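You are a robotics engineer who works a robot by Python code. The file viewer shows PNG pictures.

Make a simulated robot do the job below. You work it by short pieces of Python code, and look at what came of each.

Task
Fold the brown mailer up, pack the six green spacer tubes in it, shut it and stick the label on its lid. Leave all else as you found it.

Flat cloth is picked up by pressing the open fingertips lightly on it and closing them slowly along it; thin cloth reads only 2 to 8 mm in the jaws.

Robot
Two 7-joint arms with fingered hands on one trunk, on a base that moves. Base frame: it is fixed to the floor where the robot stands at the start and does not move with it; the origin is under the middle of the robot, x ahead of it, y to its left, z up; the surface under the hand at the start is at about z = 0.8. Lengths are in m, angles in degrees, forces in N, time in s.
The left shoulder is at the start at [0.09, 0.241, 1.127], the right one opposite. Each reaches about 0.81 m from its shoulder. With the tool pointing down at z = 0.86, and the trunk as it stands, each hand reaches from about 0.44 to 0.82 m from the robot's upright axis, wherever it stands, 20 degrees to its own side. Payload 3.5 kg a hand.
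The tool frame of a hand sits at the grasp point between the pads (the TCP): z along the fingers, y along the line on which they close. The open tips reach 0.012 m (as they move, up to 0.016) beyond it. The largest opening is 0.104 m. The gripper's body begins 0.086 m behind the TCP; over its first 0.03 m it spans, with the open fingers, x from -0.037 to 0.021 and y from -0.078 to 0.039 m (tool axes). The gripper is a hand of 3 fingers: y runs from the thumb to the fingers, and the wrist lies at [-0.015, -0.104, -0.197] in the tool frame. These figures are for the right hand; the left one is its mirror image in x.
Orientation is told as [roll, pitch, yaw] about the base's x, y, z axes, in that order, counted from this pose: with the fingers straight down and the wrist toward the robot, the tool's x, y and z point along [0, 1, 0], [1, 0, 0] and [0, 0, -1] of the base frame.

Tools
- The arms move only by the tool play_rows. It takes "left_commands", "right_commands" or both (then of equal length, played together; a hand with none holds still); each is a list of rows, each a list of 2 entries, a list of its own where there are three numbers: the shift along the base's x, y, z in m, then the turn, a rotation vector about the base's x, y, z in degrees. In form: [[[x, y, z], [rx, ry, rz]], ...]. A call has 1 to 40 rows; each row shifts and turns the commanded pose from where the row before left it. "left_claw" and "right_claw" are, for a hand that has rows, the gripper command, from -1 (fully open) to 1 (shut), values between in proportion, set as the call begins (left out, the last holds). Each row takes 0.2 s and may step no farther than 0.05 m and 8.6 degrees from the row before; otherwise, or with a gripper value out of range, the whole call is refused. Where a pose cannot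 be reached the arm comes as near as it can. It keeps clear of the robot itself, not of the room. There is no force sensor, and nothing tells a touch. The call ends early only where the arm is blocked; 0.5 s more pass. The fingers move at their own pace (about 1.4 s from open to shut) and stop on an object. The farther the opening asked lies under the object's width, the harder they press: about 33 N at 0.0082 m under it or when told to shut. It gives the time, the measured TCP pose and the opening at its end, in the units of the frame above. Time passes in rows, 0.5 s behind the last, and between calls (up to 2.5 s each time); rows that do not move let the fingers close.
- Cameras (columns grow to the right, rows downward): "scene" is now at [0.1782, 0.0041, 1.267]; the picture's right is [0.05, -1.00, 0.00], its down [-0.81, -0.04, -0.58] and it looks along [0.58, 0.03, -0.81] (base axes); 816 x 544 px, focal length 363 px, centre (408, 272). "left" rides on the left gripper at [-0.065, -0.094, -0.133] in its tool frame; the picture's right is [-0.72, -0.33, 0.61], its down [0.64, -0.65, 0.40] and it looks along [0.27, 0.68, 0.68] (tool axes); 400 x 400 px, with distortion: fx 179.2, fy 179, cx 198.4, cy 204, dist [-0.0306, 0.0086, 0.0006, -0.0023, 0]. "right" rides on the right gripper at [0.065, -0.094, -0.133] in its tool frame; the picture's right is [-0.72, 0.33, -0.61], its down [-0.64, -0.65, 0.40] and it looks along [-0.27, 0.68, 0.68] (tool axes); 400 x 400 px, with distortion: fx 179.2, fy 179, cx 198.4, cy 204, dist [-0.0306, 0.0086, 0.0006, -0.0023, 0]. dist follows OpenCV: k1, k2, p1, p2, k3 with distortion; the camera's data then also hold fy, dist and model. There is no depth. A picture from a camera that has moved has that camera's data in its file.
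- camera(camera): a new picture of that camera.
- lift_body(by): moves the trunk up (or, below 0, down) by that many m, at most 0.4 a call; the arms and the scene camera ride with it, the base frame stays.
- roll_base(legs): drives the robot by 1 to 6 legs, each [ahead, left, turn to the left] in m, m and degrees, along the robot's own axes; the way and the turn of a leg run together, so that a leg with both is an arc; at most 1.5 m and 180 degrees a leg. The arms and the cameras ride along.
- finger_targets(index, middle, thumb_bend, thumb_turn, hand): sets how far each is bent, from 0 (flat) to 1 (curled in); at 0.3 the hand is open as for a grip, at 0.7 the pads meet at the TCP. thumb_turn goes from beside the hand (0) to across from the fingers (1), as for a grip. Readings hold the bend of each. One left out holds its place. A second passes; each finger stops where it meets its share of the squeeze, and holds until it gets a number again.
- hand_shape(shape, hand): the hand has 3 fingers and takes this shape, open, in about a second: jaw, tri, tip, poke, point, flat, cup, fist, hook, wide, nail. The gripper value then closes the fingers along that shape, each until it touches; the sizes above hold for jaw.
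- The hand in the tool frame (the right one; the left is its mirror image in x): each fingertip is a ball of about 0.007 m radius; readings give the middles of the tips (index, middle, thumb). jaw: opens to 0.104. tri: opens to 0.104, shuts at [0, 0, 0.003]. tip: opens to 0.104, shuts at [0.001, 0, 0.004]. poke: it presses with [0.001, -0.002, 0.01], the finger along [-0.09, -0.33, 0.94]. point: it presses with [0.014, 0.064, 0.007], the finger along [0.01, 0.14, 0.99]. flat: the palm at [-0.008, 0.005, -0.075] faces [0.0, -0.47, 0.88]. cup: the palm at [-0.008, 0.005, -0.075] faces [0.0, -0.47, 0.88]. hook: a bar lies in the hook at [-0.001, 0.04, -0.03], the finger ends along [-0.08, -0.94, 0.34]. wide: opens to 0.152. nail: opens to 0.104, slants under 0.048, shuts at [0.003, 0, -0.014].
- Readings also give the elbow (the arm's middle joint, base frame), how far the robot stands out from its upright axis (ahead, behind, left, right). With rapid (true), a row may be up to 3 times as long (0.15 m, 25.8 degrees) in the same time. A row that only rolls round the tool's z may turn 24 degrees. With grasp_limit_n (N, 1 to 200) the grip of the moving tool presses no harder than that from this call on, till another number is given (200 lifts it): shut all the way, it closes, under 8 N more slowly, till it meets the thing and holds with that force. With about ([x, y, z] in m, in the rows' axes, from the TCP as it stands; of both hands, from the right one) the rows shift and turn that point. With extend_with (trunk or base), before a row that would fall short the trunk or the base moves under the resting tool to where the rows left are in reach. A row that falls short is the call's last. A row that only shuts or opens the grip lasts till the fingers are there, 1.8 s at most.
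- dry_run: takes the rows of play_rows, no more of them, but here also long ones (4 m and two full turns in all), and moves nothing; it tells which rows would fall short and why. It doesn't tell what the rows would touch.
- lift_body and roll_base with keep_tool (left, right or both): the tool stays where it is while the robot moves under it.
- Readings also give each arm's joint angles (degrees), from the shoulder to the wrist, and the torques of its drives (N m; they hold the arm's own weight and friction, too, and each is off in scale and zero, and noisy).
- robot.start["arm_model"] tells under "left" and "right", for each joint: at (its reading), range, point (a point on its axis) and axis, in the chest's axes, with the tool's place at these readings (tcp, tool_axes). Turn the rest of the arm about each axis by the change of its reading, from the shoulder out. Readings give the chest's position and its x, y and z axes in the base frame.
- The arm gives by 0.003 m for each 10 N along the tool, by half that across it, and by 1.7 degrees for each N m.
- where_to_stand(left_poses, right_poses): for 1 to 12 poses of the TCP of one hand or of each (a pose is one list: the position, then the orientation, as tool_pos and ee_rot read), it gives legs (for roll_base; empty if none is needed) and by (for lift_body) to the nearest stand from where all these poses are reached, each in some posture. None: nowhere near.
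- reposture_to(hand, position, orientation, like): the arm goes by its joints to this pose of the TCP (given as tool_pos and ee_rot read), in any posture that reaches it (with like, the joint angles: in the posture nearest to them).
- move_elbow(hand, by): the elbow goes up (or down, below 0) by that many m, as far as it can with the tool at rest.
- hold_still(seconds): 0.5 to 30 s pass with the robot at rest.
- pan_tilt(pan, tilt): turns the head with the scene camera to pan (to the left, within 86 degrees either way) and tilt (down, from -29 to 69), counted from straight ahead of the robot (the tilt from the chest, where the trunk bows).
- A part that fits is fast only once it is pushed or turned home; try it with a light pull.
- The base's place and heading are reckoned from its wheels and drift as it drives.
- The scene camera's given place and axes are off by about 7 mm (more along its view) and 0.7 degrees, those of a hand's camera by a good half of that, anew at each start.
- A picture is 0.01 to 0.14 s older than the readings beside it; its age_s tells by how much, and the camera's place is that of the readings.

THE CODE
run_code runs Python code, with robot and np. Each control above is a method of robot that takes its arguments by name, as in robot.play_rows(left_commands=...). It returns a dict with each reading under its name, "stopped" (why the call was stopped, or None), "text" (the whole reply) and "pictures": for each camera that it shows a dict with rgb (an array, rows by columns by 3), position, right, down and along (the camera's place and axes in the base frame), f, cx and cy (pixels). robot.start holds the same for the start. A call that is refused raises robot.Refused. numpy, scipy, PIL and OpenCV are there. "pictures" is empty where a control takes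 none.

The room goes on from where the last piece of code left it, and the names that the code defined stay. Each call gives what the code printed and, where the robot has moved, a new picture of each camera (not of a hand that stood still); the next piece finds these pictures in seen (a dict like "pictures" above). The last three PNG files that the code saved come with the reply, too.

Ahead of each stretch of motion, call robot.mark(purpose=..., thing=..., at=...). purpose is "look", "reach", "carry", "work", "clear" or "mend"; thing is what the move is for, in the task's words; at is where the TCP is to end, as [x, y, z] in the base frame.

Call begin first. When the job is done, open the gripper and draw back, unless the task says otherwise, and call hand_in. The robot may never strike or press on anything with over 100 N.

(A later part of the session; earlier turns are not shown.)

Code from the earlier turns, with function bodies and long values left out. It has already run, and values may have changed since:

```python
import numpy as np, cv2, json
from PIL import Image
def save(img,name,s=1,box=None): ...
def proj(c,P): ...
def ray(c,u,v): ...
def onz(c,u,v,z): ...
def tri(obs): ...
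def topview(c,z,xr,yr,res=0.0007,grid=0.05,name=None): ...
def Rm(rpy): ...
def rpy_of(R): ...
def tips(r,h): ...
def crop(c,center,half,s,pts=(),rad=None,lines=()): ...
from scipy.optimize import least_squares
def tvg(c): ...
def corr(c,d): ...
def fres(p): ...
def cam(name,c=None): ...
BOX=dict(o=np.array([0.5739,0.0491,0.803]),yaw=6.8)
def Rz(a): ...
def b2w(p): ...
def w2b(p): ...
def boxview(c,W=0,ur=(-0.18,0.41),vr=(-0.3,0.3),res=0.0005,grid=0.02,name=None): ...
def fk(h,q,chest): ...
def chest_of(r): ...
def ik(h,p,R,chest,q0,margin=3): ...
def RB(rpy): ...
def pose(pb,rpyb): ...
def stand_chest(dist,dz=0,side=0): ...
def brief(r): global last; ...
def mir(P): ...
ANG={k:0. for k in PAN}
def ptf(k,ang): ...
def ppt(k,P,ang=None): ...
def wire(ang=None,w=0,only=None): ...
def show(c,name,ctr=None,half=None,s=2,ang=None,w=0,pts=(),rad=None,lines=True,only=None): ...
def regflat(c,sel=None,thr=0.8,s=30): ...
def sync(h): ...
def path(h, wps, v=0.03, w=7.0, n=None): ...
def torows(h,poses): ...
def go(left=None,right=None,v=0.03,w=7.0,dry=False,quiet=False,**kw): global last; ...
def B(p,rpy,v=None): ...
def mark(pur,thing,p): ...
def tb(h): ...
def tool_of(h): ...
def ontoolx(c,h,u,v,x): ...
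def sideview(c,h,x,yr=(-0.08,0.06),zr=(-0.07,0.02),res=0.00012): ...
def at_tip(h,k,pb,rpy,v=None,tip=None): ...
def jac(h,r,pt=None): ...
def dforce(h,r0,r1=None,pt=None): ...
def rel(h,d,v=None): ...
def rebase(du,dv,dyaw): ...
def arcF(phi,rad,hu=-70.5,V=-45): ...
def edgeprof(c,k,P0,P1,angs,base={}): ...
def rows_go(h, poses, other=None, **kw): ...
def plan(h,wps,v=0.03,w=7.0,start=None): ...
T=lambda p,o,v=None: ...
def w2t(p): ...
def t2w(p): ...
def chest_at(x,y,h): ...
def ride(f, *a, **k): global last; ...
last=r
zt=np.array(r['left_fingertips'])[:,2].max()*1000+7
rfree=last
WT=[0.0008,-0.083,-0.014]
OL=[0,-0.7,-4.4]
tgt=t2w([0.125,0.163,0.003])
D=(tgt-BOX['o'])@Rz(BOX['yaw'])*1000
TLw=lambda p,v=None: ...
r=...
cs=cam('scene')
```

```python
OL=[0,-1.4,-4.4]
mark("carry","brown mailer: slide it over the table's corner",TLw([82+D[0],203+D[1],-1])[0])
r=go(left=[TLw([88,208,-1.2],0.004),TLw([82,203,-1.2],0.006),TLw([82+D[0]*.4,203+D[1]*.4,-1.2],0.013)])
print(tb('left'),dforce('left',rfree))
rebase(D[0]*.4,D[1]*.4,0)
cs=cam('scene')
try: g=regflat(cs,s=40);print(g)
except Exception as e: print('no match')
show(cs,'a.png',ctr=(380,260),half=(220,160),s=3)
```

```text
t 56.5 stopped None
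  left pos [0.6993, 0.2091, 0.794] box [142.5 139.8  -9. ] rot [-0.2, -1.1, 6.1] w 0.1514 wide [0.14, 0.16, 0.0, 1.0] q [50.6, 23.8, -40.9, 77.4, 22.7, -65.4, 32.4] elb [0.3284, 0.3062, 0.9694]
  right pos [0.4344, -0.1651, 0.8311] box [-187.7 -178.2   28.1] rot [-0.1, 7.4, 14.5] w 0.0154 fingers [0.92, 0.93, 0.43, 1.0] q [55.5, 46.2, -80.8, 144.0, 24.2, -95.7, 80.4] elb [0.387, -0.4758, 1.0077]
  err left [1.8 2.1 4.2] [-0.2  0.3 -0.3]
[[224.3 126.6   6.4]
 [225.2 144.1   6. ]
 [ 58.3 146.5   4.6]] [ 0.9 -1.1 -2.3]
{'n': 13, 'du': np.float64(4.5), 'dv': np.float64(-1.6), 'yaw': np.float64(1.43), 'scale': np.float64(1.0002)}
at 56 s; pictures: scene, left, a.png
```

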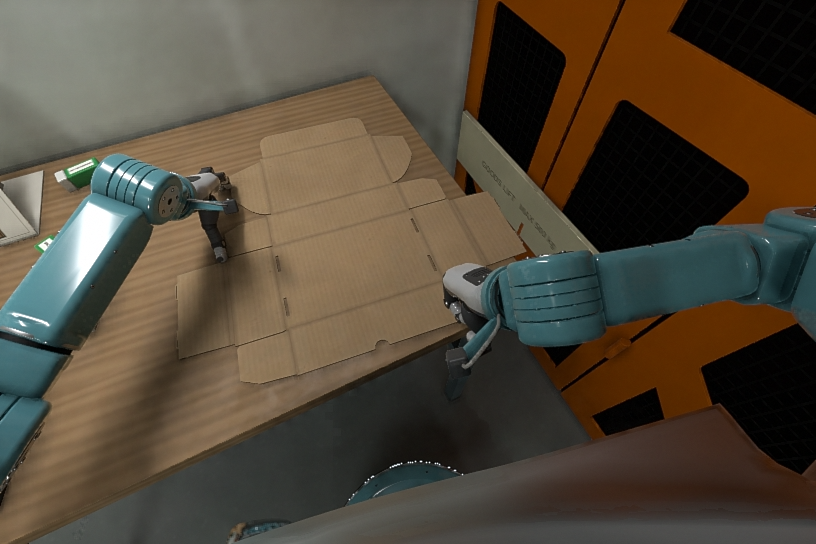

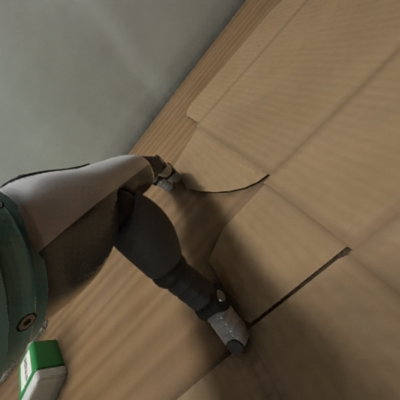

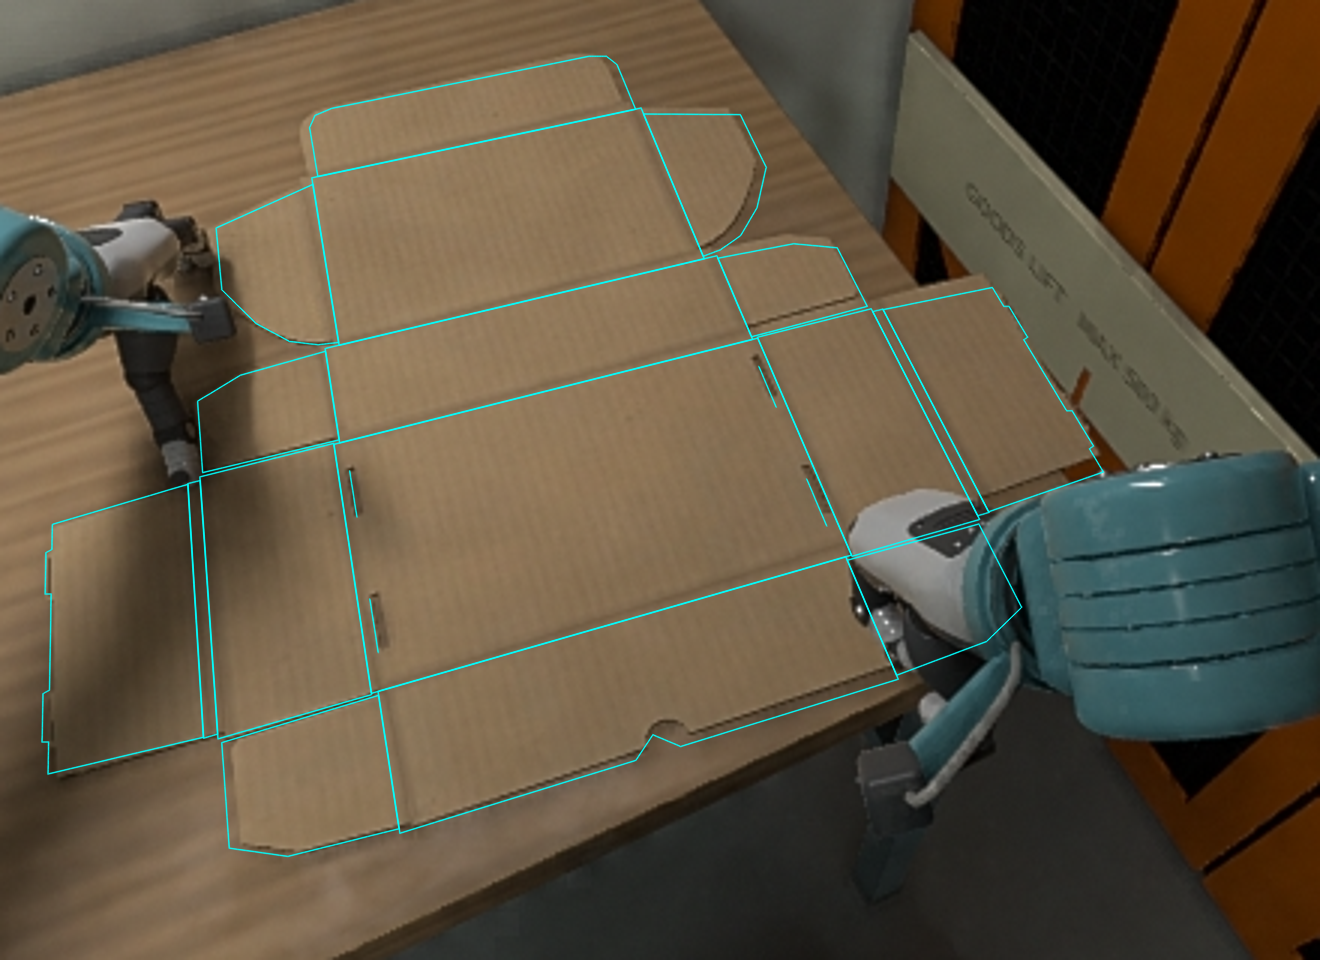

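```python
rebase(g['du'],g['dv'],g['yaw'])
tgt=t2w([0.125,0.157,0.003]);D=(tgt-BOX['o'])@Rz(BOX['yaw'])*1000;print(D)
r=go(left=[rel('left',[D[0],D[1],0],0.015)])
print(tb('left'),dforce('left',rfree))
rebase(D[0],D[1],0)
cs=cam('scene')
g=regflat(cs,s=40);print(g);rebase(g['du'],g['dv'],g['yaw']);print(BOX,w2t(BOX['o']))
show(cs,'a.png',ctr=(420,260),half=(220,160),s=3)
```

```text
[-42.33240351 -90.48616172   0.        ]
t 58.4 stopped None
  left pos [0.6763, 0.1094, 0.7938] box [123.6 102.8  -9.2] rot [-0.3, -0.9, 6.1] w 0.1519 wide [0.14, 0.16, 0.0, 1.0] q [48.3, 14.7, -45.0, 83.8, 12.0, -74.0, 42.1] elb [0.3333, 0.2594, 0.951]
  right pos [0.4345, -0.1651, 0.8311] box [-170.8 -114.3   28.1] rot [-0.1, 7.4, 14.5] w 0.0154 fingers [0.92, 0.93, 0.43, 1.0] q [55.5, 46.2, -80.8, 144.0, 24.2, -95.7, 80.4] elb [0.387, -0.4758, 1.0077]
  err left [ 0.6 -0.   4. ] [-0.4  0.5 -0.3]
[[205.2  87.3   6.8]
 [206.4 105.1   5.5]
 [ 40.8 111.1   4.7]] [ 0.5 -0.7  0.7]
{'n': 4, 'du': np.float64(11.5), 'dv': np.float64(-12.0), 'yaw': np.float64(4.78), 'scale': np.float64(1.0287)}
{'o': array([ 0.56880305, -0.12394405,  0.803     ]), 'yaw': np.float64(17.0)} [0.13511834 0.14381406 0.003     ]
at 58 s; pictures: scene, left, a.png
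```

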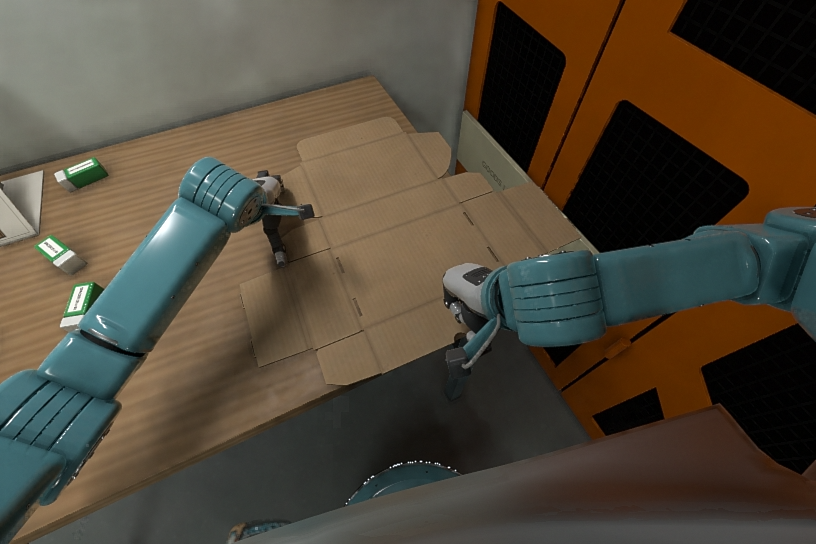

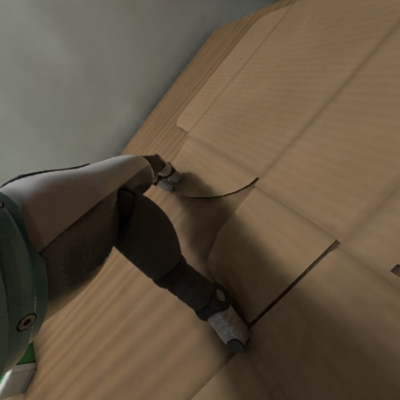

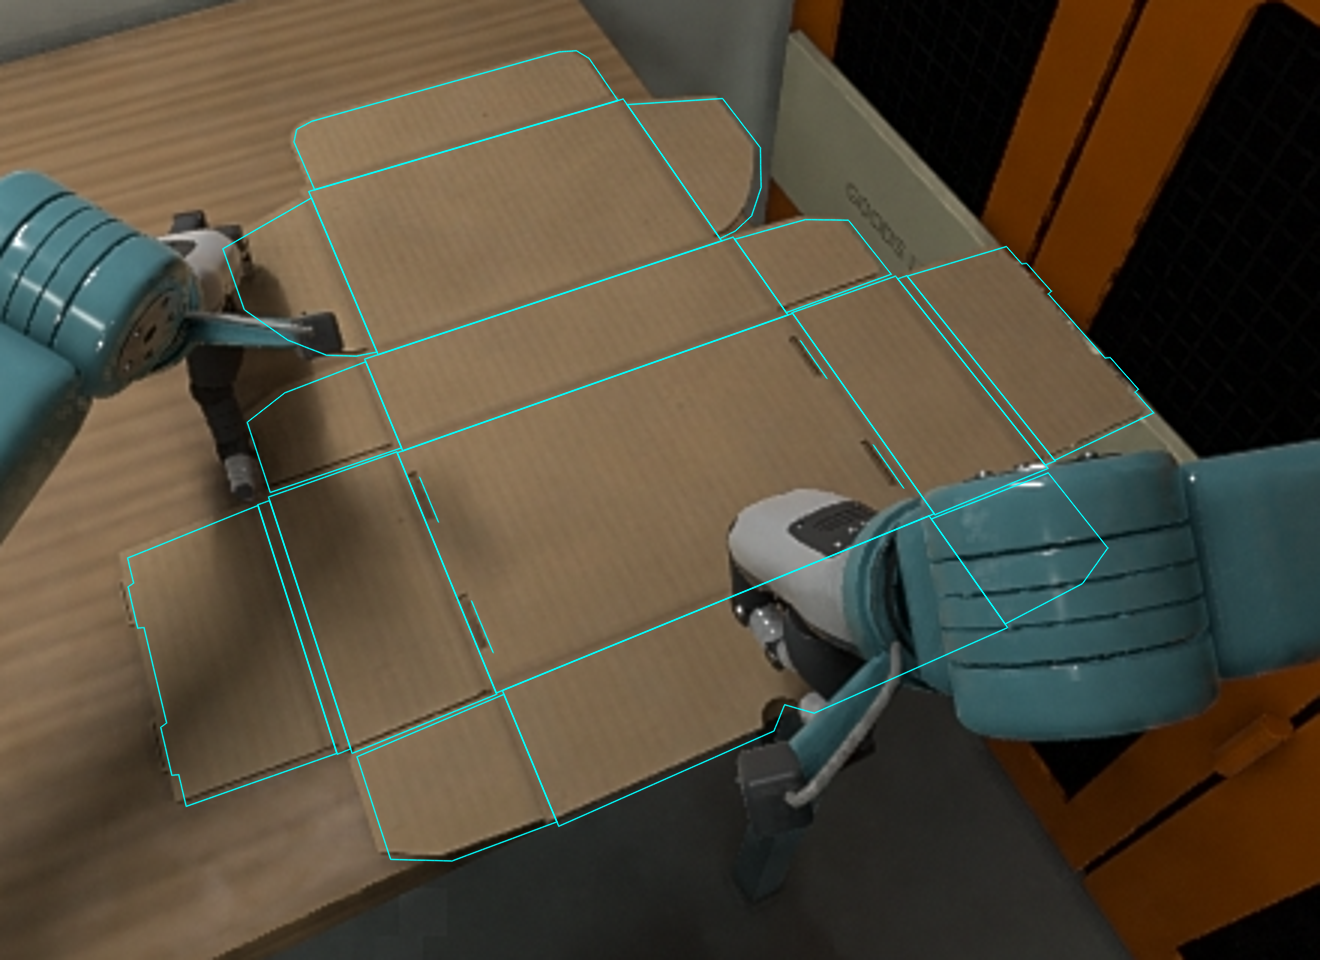

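```python
for i in range(2):
    g=regflat(cs,s=24,thr=0.7);print(g);rebase(g['du'],g['dv'],g['yaw'])
print(BOX,w2t(BOX['o']),tb('left'))
for n,p in dict(dustFar=(277,-178,0),dustRoot=(299,-114,0),dustMid=(288,-145,0),front0=(-151.7,-30,0),frontR=(-151.7,-100,0),inR=(0,-276,0)).items(): print(n,(w2t(b2w(np.array(p)/1000))*1000).round(0))
c=cs;im=crop(c,(420,260),(220,160),3,lines=wire()+[(t2w([0,0,0]),t2w([0.67,0,0])),(t2w([0,0,0]),t2w([0,0.6,0]))]);Image.fromarray(im).save('a.png')
show(cam('left'),'b.png',s=3,pts=tips(last,'left'),rad=0.007)
```

```text
{'n': 14, 'du': np.float64(3.7), 'dv': np.float64(3.9), 'yaw': np.float64(-0.18), 'scale': np.float64(1.0005)}
{'n': 15, 'du': np.float64(0.1), 'dv': np.float64(-0.0), 'yaw': np.float64(-0.0), 'scale': np.float64(1.0006)}
{'o': array([ 0.57129685, -0.11910375,  0.803     ]), 'yaw': np.float64(16.82)} [0.13901912 0.14761293 0.003     ] [[246.7 166.3   6.8]
 [249.3 184.    5.5]
 [ 84.7 203.2   4.7]]
dustFar [411. -38.   3.]
dustRoot [435.  25.   3.]
dustMid [423.  -6.   3.]
front0 [-13. 122.   3.]
frontR [-16.  52.   3.]
inR [ 131. -128.    3.]
at 58 s; pictures: a.png, b.png
```

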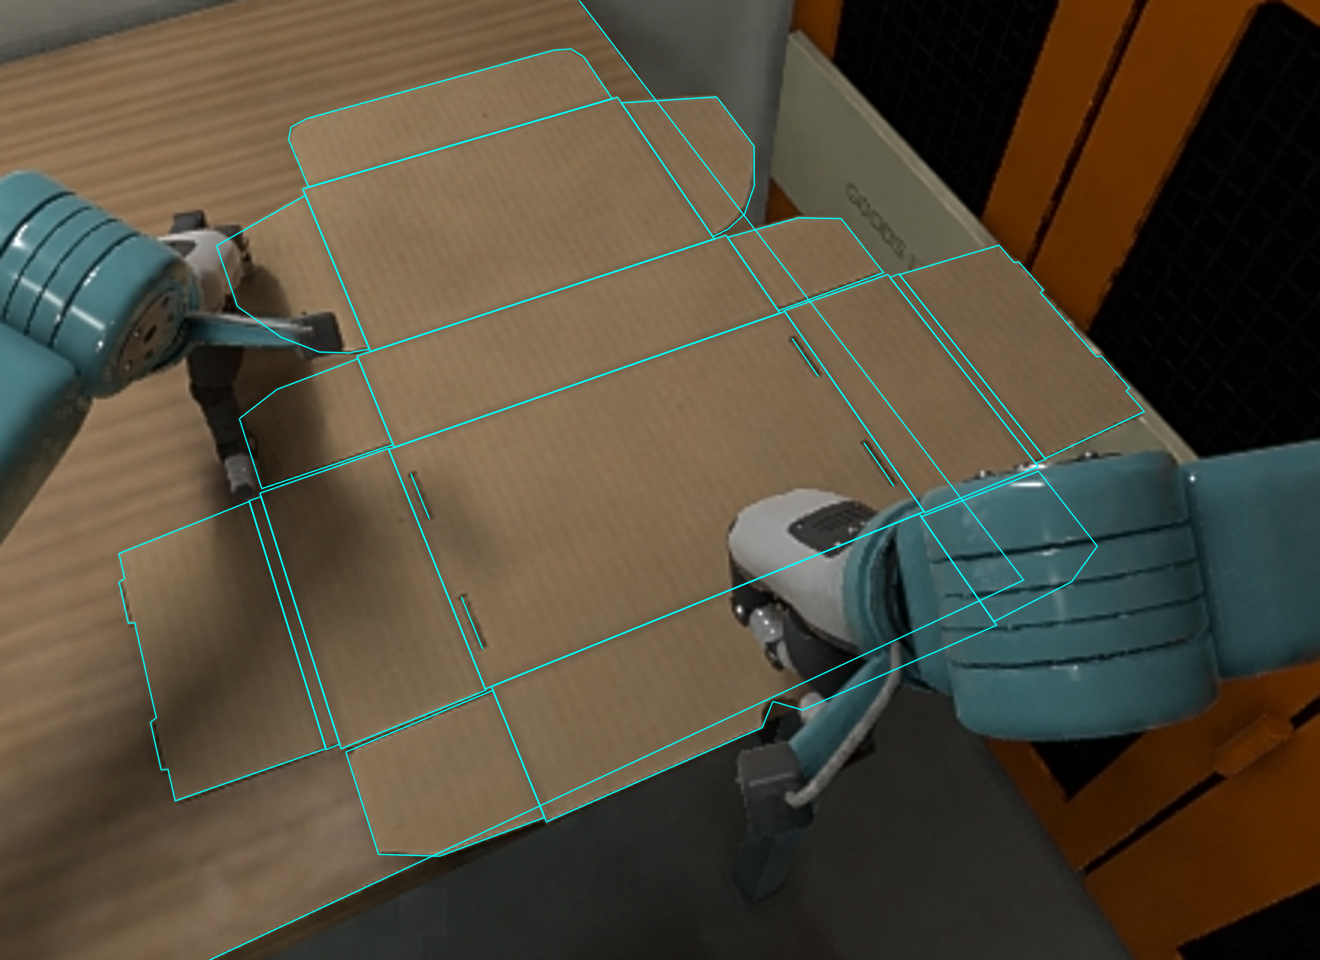

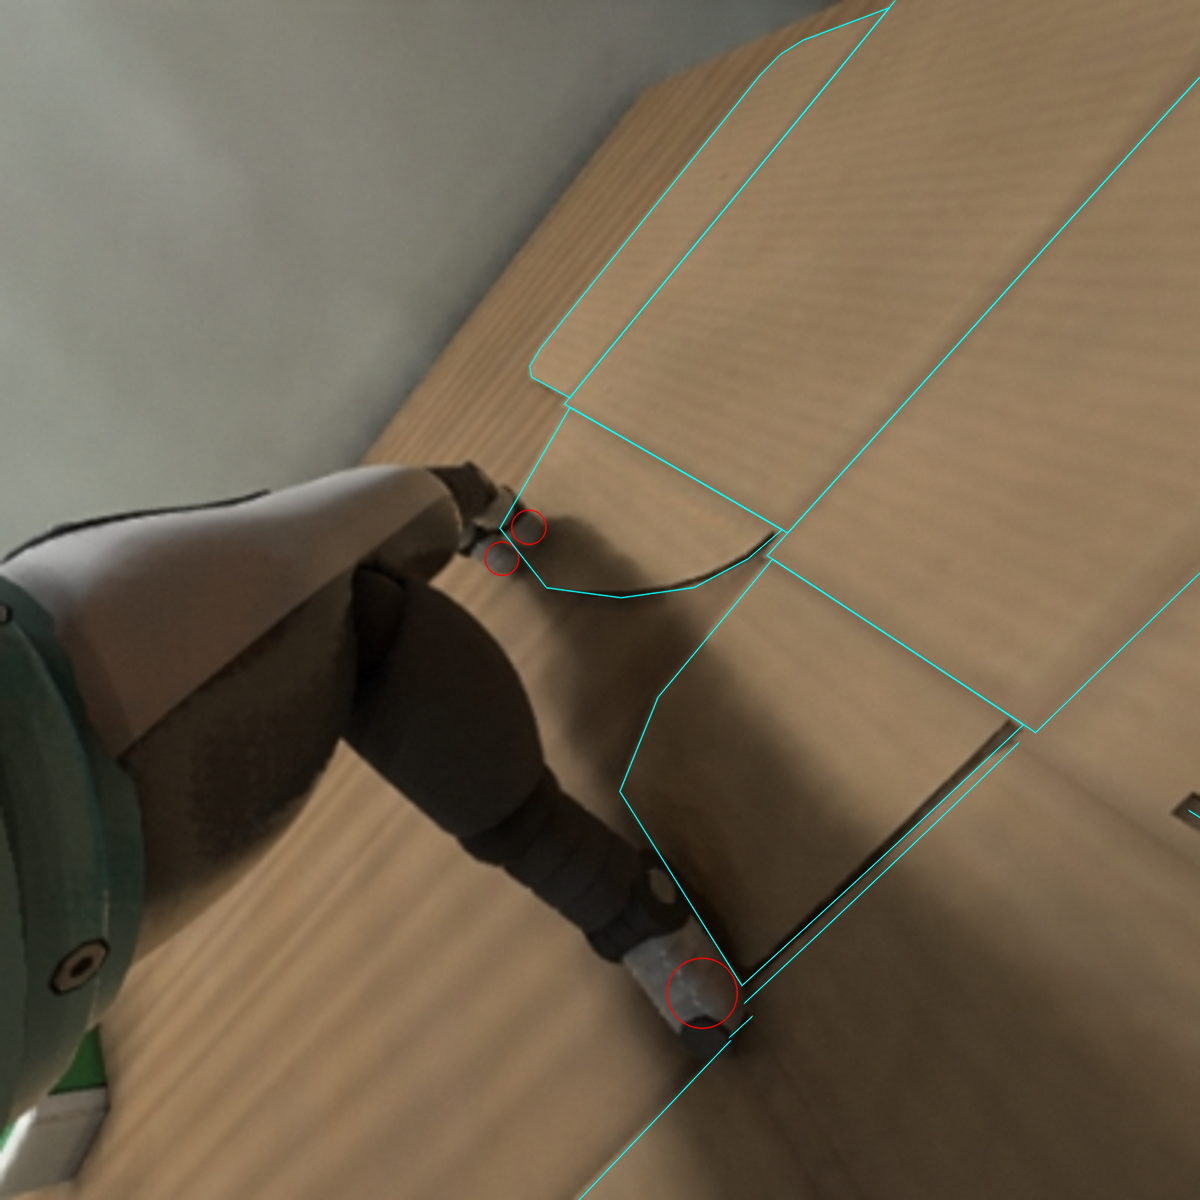

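```python
mark("carry","brown mailer: slide it over the table's corner",rel('left',[-15,-8,0])[0])
r=go(left=[rel('left',[-15,-8,0],0.006)])
rebase(-15,-8,0)
cs=cam('scene')
for i in range(2):
    g=regflat(cs,s=30,thr=0.7);print(g);rebase(g['du'],g['dv'],g['yaw'])
print(BOX,w2t(BOX['o']),tb('left'))
for n,p in dict(dustFar=(277,-178,0),dustRoot=(299,-114,0),dustMid=(288,-145,0),front0=(-151.7,-30,0),frontR=(-151.7,-100,0),inR=(0,-276,0)).items(): print(n,(w2t(b2w(np.array(p)/1000))*1000).round(0))
ch=chest_of(last);q=np.array(last['right_joint angles'])
for p,o in [([-166,-35,20],[0,15,0]),([-166,-35,-16],[0,15,0]),([-166,-35,-16],[0,10,-5]),([-143,-35,-16],[0,10,-5]),([-130,-35,35],[0,12,-5]),([-80,-35,63],[0,10,-5]),([-45,-35,55],[0,10,-5])]:
    q,e=ik('right',*T(p,o),ch,q,margin=1);print(p,o,q.round(),round(e,1),w2t(fk('right',q,ch)[2][3]).round(2))
```

```text
t 59.5 stopped None
  left pos [0.6629, 0.0984, 0.7926] box [150.6 181.7 -10.4] rot [-0.2, -1.1, 6.2] w 0.1511 wide [0.14, 0.16, 0.0, 1.0] q [47.5, 15.1, -46.8, 86.8, 11.0, -75.8, 44.7] elb [0.3302, 0.2599, 0.9453]
  right pos [0.4345, -0.1652, 0.8311] box [-144.3   -4.5   28.1] rot [-0.1, 7.4, 14.5] w 0.0154 fingers [0.92, 0.93, 0.43, 1.0] q [55.6, 46.2, -80.8, 144.0, 24.2, -95.7, 80.4] elb [0.3877, -0.4765, 1.0124]
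  err left [-0.4  1.3  2.8] [-0.2  0.3 -0.2]
{'n': 9, 'du': np.float64(5.3), 'dv': np.float64(-2.0), 'yaw': np.float64(0.94), 'scale': np.float64(1.0)}
{'n': 9, 'du': np.float64(-0.1), 'dv': np.float64(0.0), 'yaw': np.float64(-0.01), 'scale': np.float64(1.0003)}
{'o': array([ 0.56481026, -0.13151329,  0.803     ]), 'yaw': np.float64(17.75)} [0.12893013 0.1379029  0.003     ] [[242.8 166.7   4.6]
 [246.1 183.5   4.6]
 [ 80.7 204.4   2.1]]
dustFar [404. -44.   3.]
dustRoot [426.  20.   3.]
dustMid [415. -11.   3.]
front0 [-23. 110.   3.]
frontR [-24.  40.   3.]
inR [ 125. -138.    3.]
[-166, -35, 20] [0, 15, 0] [ 55.  56. -80. 139.  33. -82.  71.] 0.0 [-0.19 -0.16  0.24]
[-166, -35, -16] [0, 15, 0] [ 52.  55. -83. 134.  28. -78.  71.] 0.0 [-0.19 -0.16  0.22]
[-166, -35, -16] [0, 10, -5] [ 48.  55. -83. 136.  19. -80.  78.] 0.0 [-0.2  -0.16  0.22]
[-143, -35, -16] [0, 10, -5] [ 51.  53. -81. 132.  22. -79.  76.] 0.0 [-0.19 -0.15  0.22]
[-130, -35, 35] [0, 12, -5] [ 57.  53. -77. 136.  34. -85.  73.] 0.0 [-0.17 -0.16  0.24]
[-80, -35, 63] [0, 10, -5] [ 63.  49. -73. 129.  40. -86.  69.] 0.0 [-0.14 -0.15  0.24]
[-45, -35, 55] [0, 10, -5] [ 65.  45. -73. 121.  41. -83.  66.] 0.0 [-0.13 -0.14  0.24]
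at 59 s; pictures: scene, left
```

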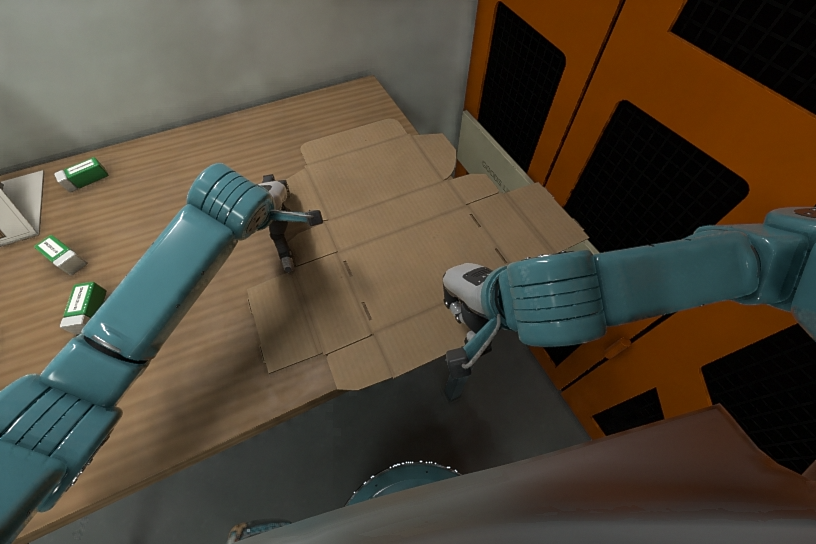

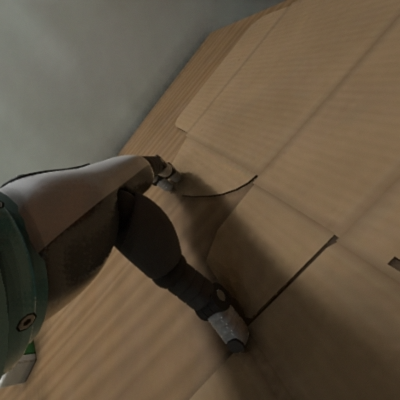

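```python
sync('right')
mark("reach","brown mailer: hold its base, thumb under the front wall",T([-143,-35,-16],[0,10,-5])[0])
r=go(left=[rel('left',[0,4,22]),B([60,150,20],[0,0,-60]),B([30,130,5],[0,0,-88],0.012),B([30,130,-20],[0,0,-88],0.007)],
     right=[T([-172,-35,25],[0,16,0])],v=0.035)
print(tb('left'),tb('right')[2],dforce('left',rfree))
```

```text
t 63.7 stopped None
  left pos [0.5549, 0.0005, 0.7939] box [ 30.8 128.8  -9.1] rot [0.6, -0.9, -70.2] w 0.152 wide [0.14, 0.15, 0.0, 1.0] q [50.7, 22.6, -56.4, 93.6, 61.4, -65.0, -25.8] elb [0.3268, 0.2924, 0.9594]
  right pos [0.4348, -0.2117, 0.806] box [-148.3  -36.7    3. ] rot [-0.1, 16.0, 17.6] w 0.0154 fingers [0.92, 0.93, 0.43, 1.0] q [54.8, 56.3, -78.8, 139.6, 34.8, -83.8, 70.6] elb [0.3623, -0.5168, 1.0365]
  err left [ 0.8 -1.2 10.9] [-0.6 -0.9  0.1]
  err right [1.  0.3 0.1] [-0.1 -0.  -0.1]
[[ 27.   47.5   6.3]
 [ 44.8  45.6   6.2]
 [ 28.2 213.1   5.5]] [-171.2  -34.7   25. ] [  1.6  -4.8 -17.4]
at 64 s; pictures: scene, right, left
```

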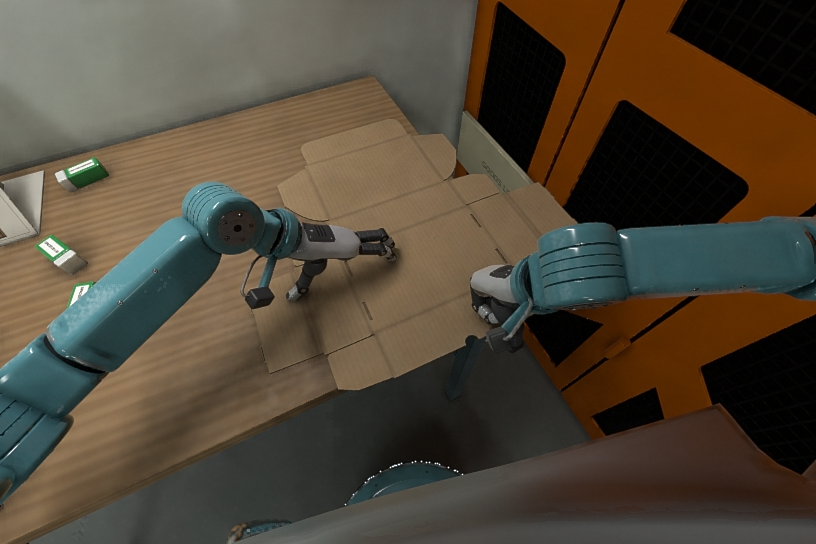

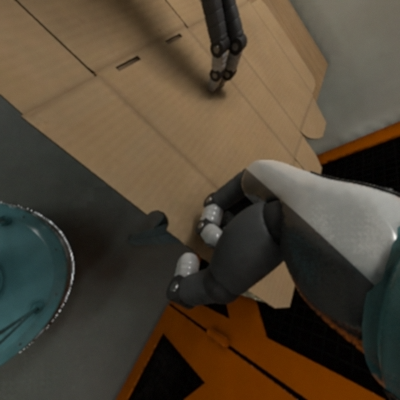

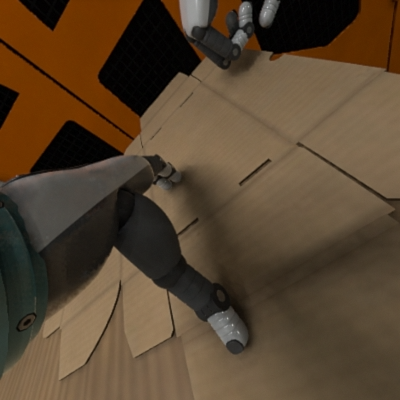

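```python
def chk(h,wps,verbose=True,q=None):
    ch=chest_of(last);q=np.array(last[h+'_joint angles']) if q is None else q;worst=0;out=[]
    for x in wps:
        q,e=ik(h,x[0],x[1],ch,q,margin=0.7);worst=max(worst,e);pts=fk(h,q,ch)[2]
        if verbose: print('  ',(w2b(x[0])*1000).round(),q.round(),round(e,1),'elbT',w2t(pts[3]).round(2),'wrT',w2t(pts[5]).round(2))
    return worst
def onwall(th,rr,off=8.5,hu=-78.8,V=-35):
    a=np.radians(th);return [hu-rr*np.cos(a)-off*np.sin(a),V,-1.5+rr*np.sin(a)-off*np.cos(a)]
wp=[T([-166,-35,5],[0,9,0]),T([-164,-35,-12],[0,-1,0]),T([-143,-35,-12],[0,-1,0])]
for th in(10,25,40,55,70,85,100,112): wp.append(T(onwall(th,63),[0,min(th*0.45,10),0]))
chk('right',wp)
```

```text
[-141.  -37.  -14.] [ 50.  57. -81. 140.  22. -79.  73.] 0.0 elbT [-0.2  -0.16  0.23] wrT [-0.08  0.09  0.2 ]
   [-136.  -37.  -27.] [ 44.  59. -84. 140.   2. -74.  78.] 0.0 elbT [-0.22 -0.16  0.22] wrT [-0.12  0.09  0.17]
   [-115.  -37.  -27.] [ 46.  57. -83. 137.   6. -73.  77.] 0.0 elbT [-0.21 -0.16  0.22] wrT [-0.09  0.09  0.17]
   [-116.  -37.  -16.] [ 50.  56. -81. 137.  17. -77.  73.] 0.0 elbT [-0.2  -0.16  0.22] wrT [-0.08  0.09  0.19]
   [-115.  -37.   -2.] [ 54.  55. -79. 136.  29. -80.  70.] 0.0 elbT [-0.18 -0.16  0.23] wrT [-0.05  0.09  0.21]
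   [-108.  -37.   13.] [ 57.  54. -78. 137.  32. -82.  70.] 0.0 elbT [-0.18 -0.16  0.24] wrT [-0.05  0.09  0.23]
   [-97. -37.  26.] [ 59.  54. -76. 136.  35. -83.  69.] 0.0 elbT [-0.17 -0.16  0.24] wrT [-0.04  0.09  0.24]
   [-83. -37.  35.] [ 61.  52. -75. 134.  38. -83.  67.] 0.0 elbT [-0.16 -0.16  0.24] wrT [-0.02  0.09  0.25]
   [-68. -37.  41.] [ 63.  51. -74. 131.  40. -83.  66.] 0.0 elbT [-0.15 -0.15  0.25] wrT [-0.01  0.09  0.26]
   [-51. -37.  42.] [ 64.  49. -74. 128.  41. -83.  64.] 0.0 elbT [-0.14 -0.15  0.25] wrT [0.01 0.09 0.26]
   [-38. -37.  40.] [ 64.  48. -74. 125.  42. -82.  63.] 0.0 elbT [-0.14 -0.14  0.25] wrT [0.02 0.09 0.26]
at 64 s; pictures: none, as the robot has not moved
```

```python
r=go(right=[x+(0.012,) for x in wp[:3]],quiet=True);rq=last
mark("work","brown mailer: fold the front wall up",T(onwall(108,63),[0,10,0])[0])
r=go(right=[T(onwall(th,63),[0,min(th*0.45,10),0],0.012) for th in(10,20,30,40,50,60,70,80,90,100,108)])
print(tb('right')[2],dforce('right',rq))
cs=cam('scene');cl=cam('left');print(regflat(cs,thr=0.7))
ANG['F']=108
show(cs,'a.png',ctr=(440,290),half=(160,110),s=4);show(cl,'b.png',s=3)
```

```text
t 67.6 stopped None
  left pos [0.5572, 0.0001, 0.7954] box [ 32.9 127.7  -7.6] rot [0.5, -1.0, -69.5] w 0.1519 wide [0.14, 0.15, 0.0, 1.0] q [51.4, 22.8, -57.3, 93.5, 61.6, -64.2, -24.7] elb [0.3284, 0.2932, 0.9629]
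  right pos [0.5346, -0.1809, 0.8406] box [-43.8 -37.8  37.6] rot [-0.2, 10.0, 17.6] w 0.0173 fingers [0.92, 0.93, 0.42, 1.0] q [64.9, 48.7, -74.7, 126.2, 41.5, -81.6, 63.7] elb [0.401, -0.4829, 1.049]
  err right [-1.4 -0.8 -3.8] [-0.2 -0.1 -0.1]
[-69.8 -35.1  56.7] [ 4.6 -0.   3.4]
{'n': 7, 'du': np.float64(3.2), 'dv': np.float64(-1.9), 'yaw': np.float64(1.18), 'scale': np.float64(1.0039)}
at 68 s; pictures: scene, right, a.png, b.png
```

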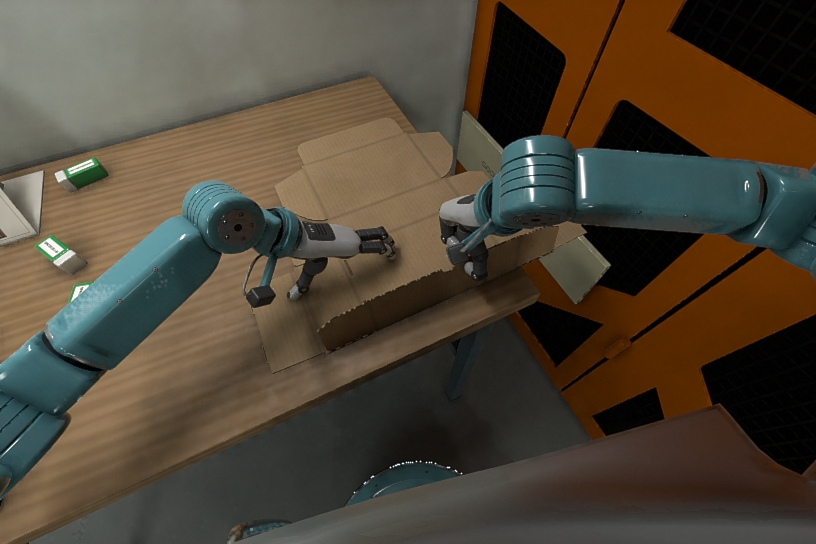

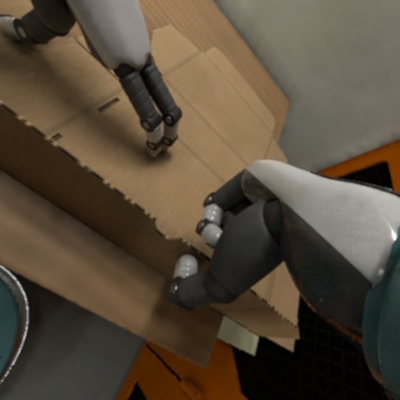

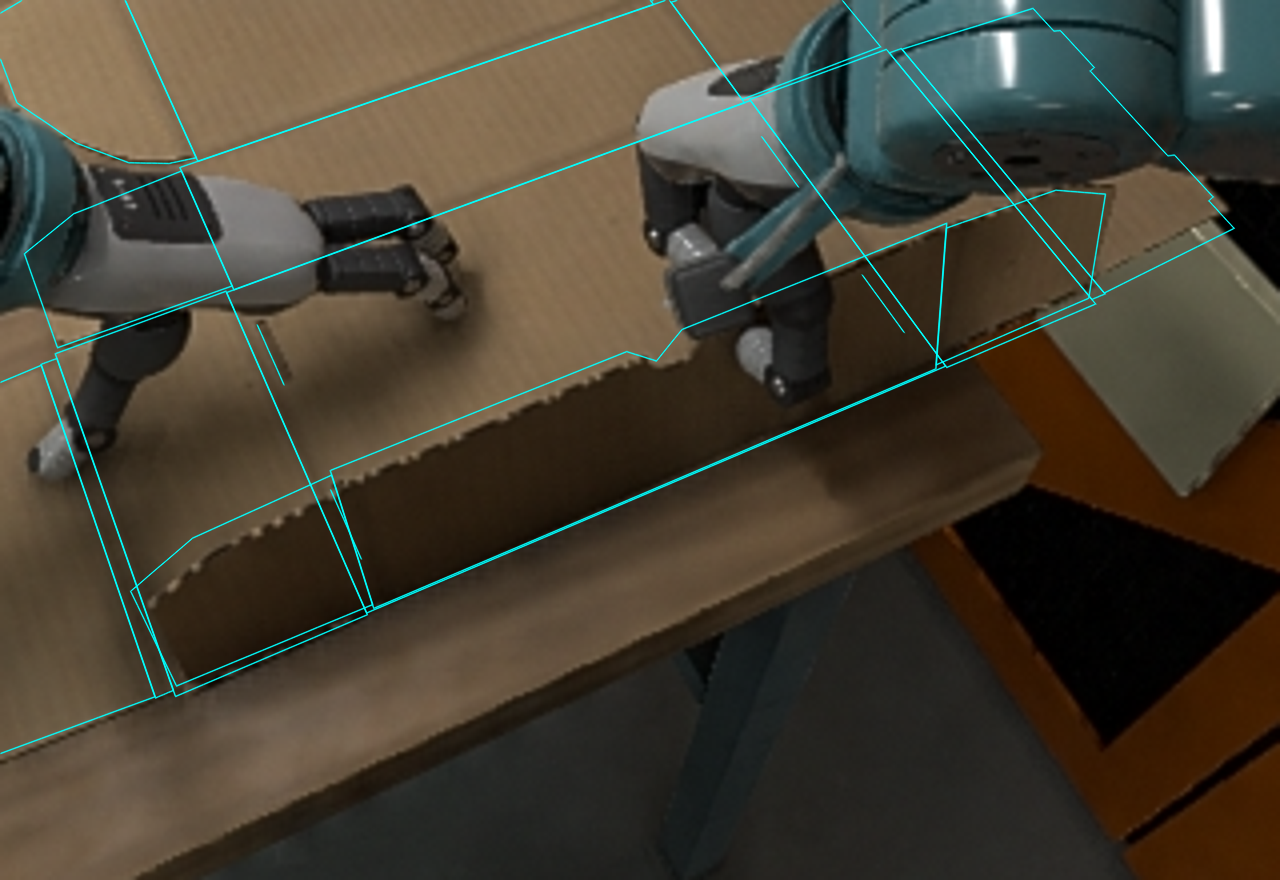

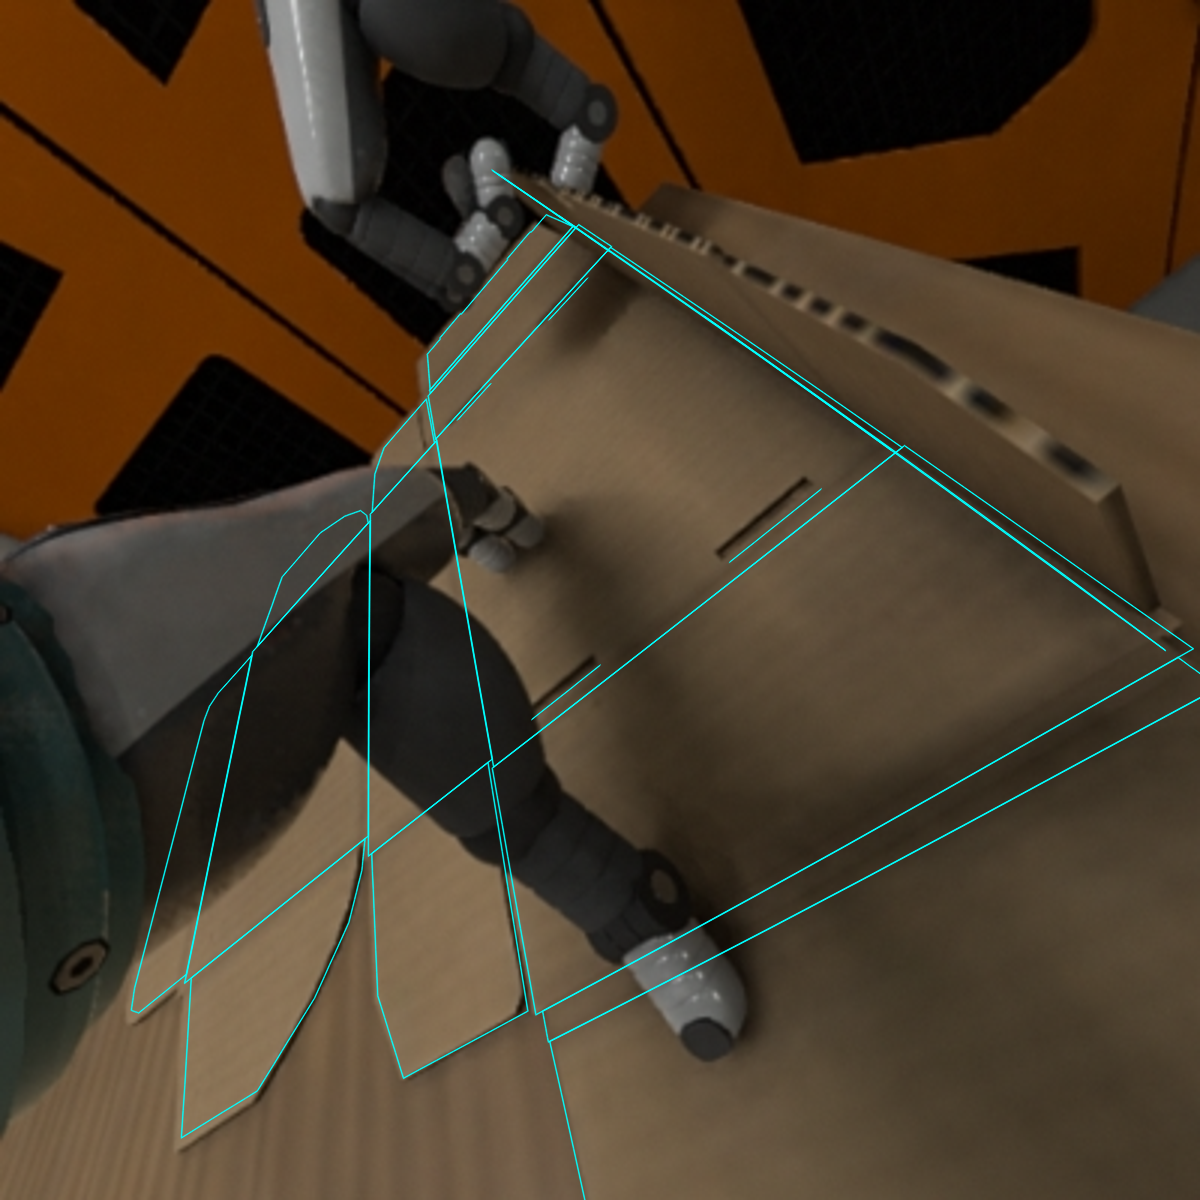

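```python
rebase(3.2,-1.9,1.18)
def fitang(keys,obs,x0=None):
    # obs: (cam,panel,flat point,(u,v)); keys: hinge names or du,dv,dyaw
    keep=dict(BOX)
    def f(x):
        BOX.update(keep);d=dict(zip(keys,x));rebase(d.pop('du',0),d.pop('dv',0),d.pop('dyaw',0))
        r=np.concatenate([proj(c,b2w(ppt(k,P,d)))[0]-uv for c,k,P,uv in obs]);BOX.update(keep);return r
    s=least_squares(f,x0 or [ANG.get(k,0) for k in keys],diff_step=None,x_scale=1.0)
    return dict(zip(keys,s.x.round(1))),s.fun.round(1)
print(fitang(['F','eFL'],[(cl,'eFL',(-134.5,197,-1.5),(1107/3-.33,492/3-.33)),(cs,'eFL',(-134.5,197,-1.5),(280+150/4-.4,180+603/4-.4))]))
r=go(right=[T(onwall(th,63),[0,10,0],0.012) for th in(95,80,65)])
print(tb('right')[2],dforce('right',rq))
cs=cam('scene');cl=cam('left');print(regflat(cs,thr=0.7))
ANG['F']=70
show(cs,'a.png',ctr=(440,290),half=(160,110),s=4);show(cl,'b.png',s=3)
```

```text
({'F': np.float64(112.2), 'eFL': np.float64(-8.4)}, array([-0.1, -0.1, -0.5,  0.3]))
t 68.8 stopped None
  left pos [0.5574, -0.0, 0.7956] box [ 32.5 128.8  -7.4] rot [0.5, -1.1, -69.2] w 0.1517 wide [0.14, 0.16, 0.0, 1.0] q [51.4, 22.8, -57.3, 93.5, 61.5, -64.2, -24.4] elb [0.3269, 0.2948, 0.9632]
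  right pos [0.4979, -0.1961, 0.8368] box [-87.4 -37.4  33.8] rot [0.0, 10.2, 19.0] w 0.0164 fingers [0.92, 0.93, 0.43, 1.0] q [61.2, 53.8, -75.5, 134.0, 38.3, -81.4, 65.8] elb [0.3833, -0.5056, 1.0463]
  err right [ 0.8 -0.4  1.4] [-0.1  0.2  0.1]
[-112.4  -35.1   53.6] [-1.4 -0.4  3.8]
{'n': 8, 'du': np.float64(0.9), 'dv': np.float64(-0.7), 'yaw': np.float64(0.17), 'scale': np.float64(0.9987)}
at 69 s; pictures: scene, right, a.png, b.png
```

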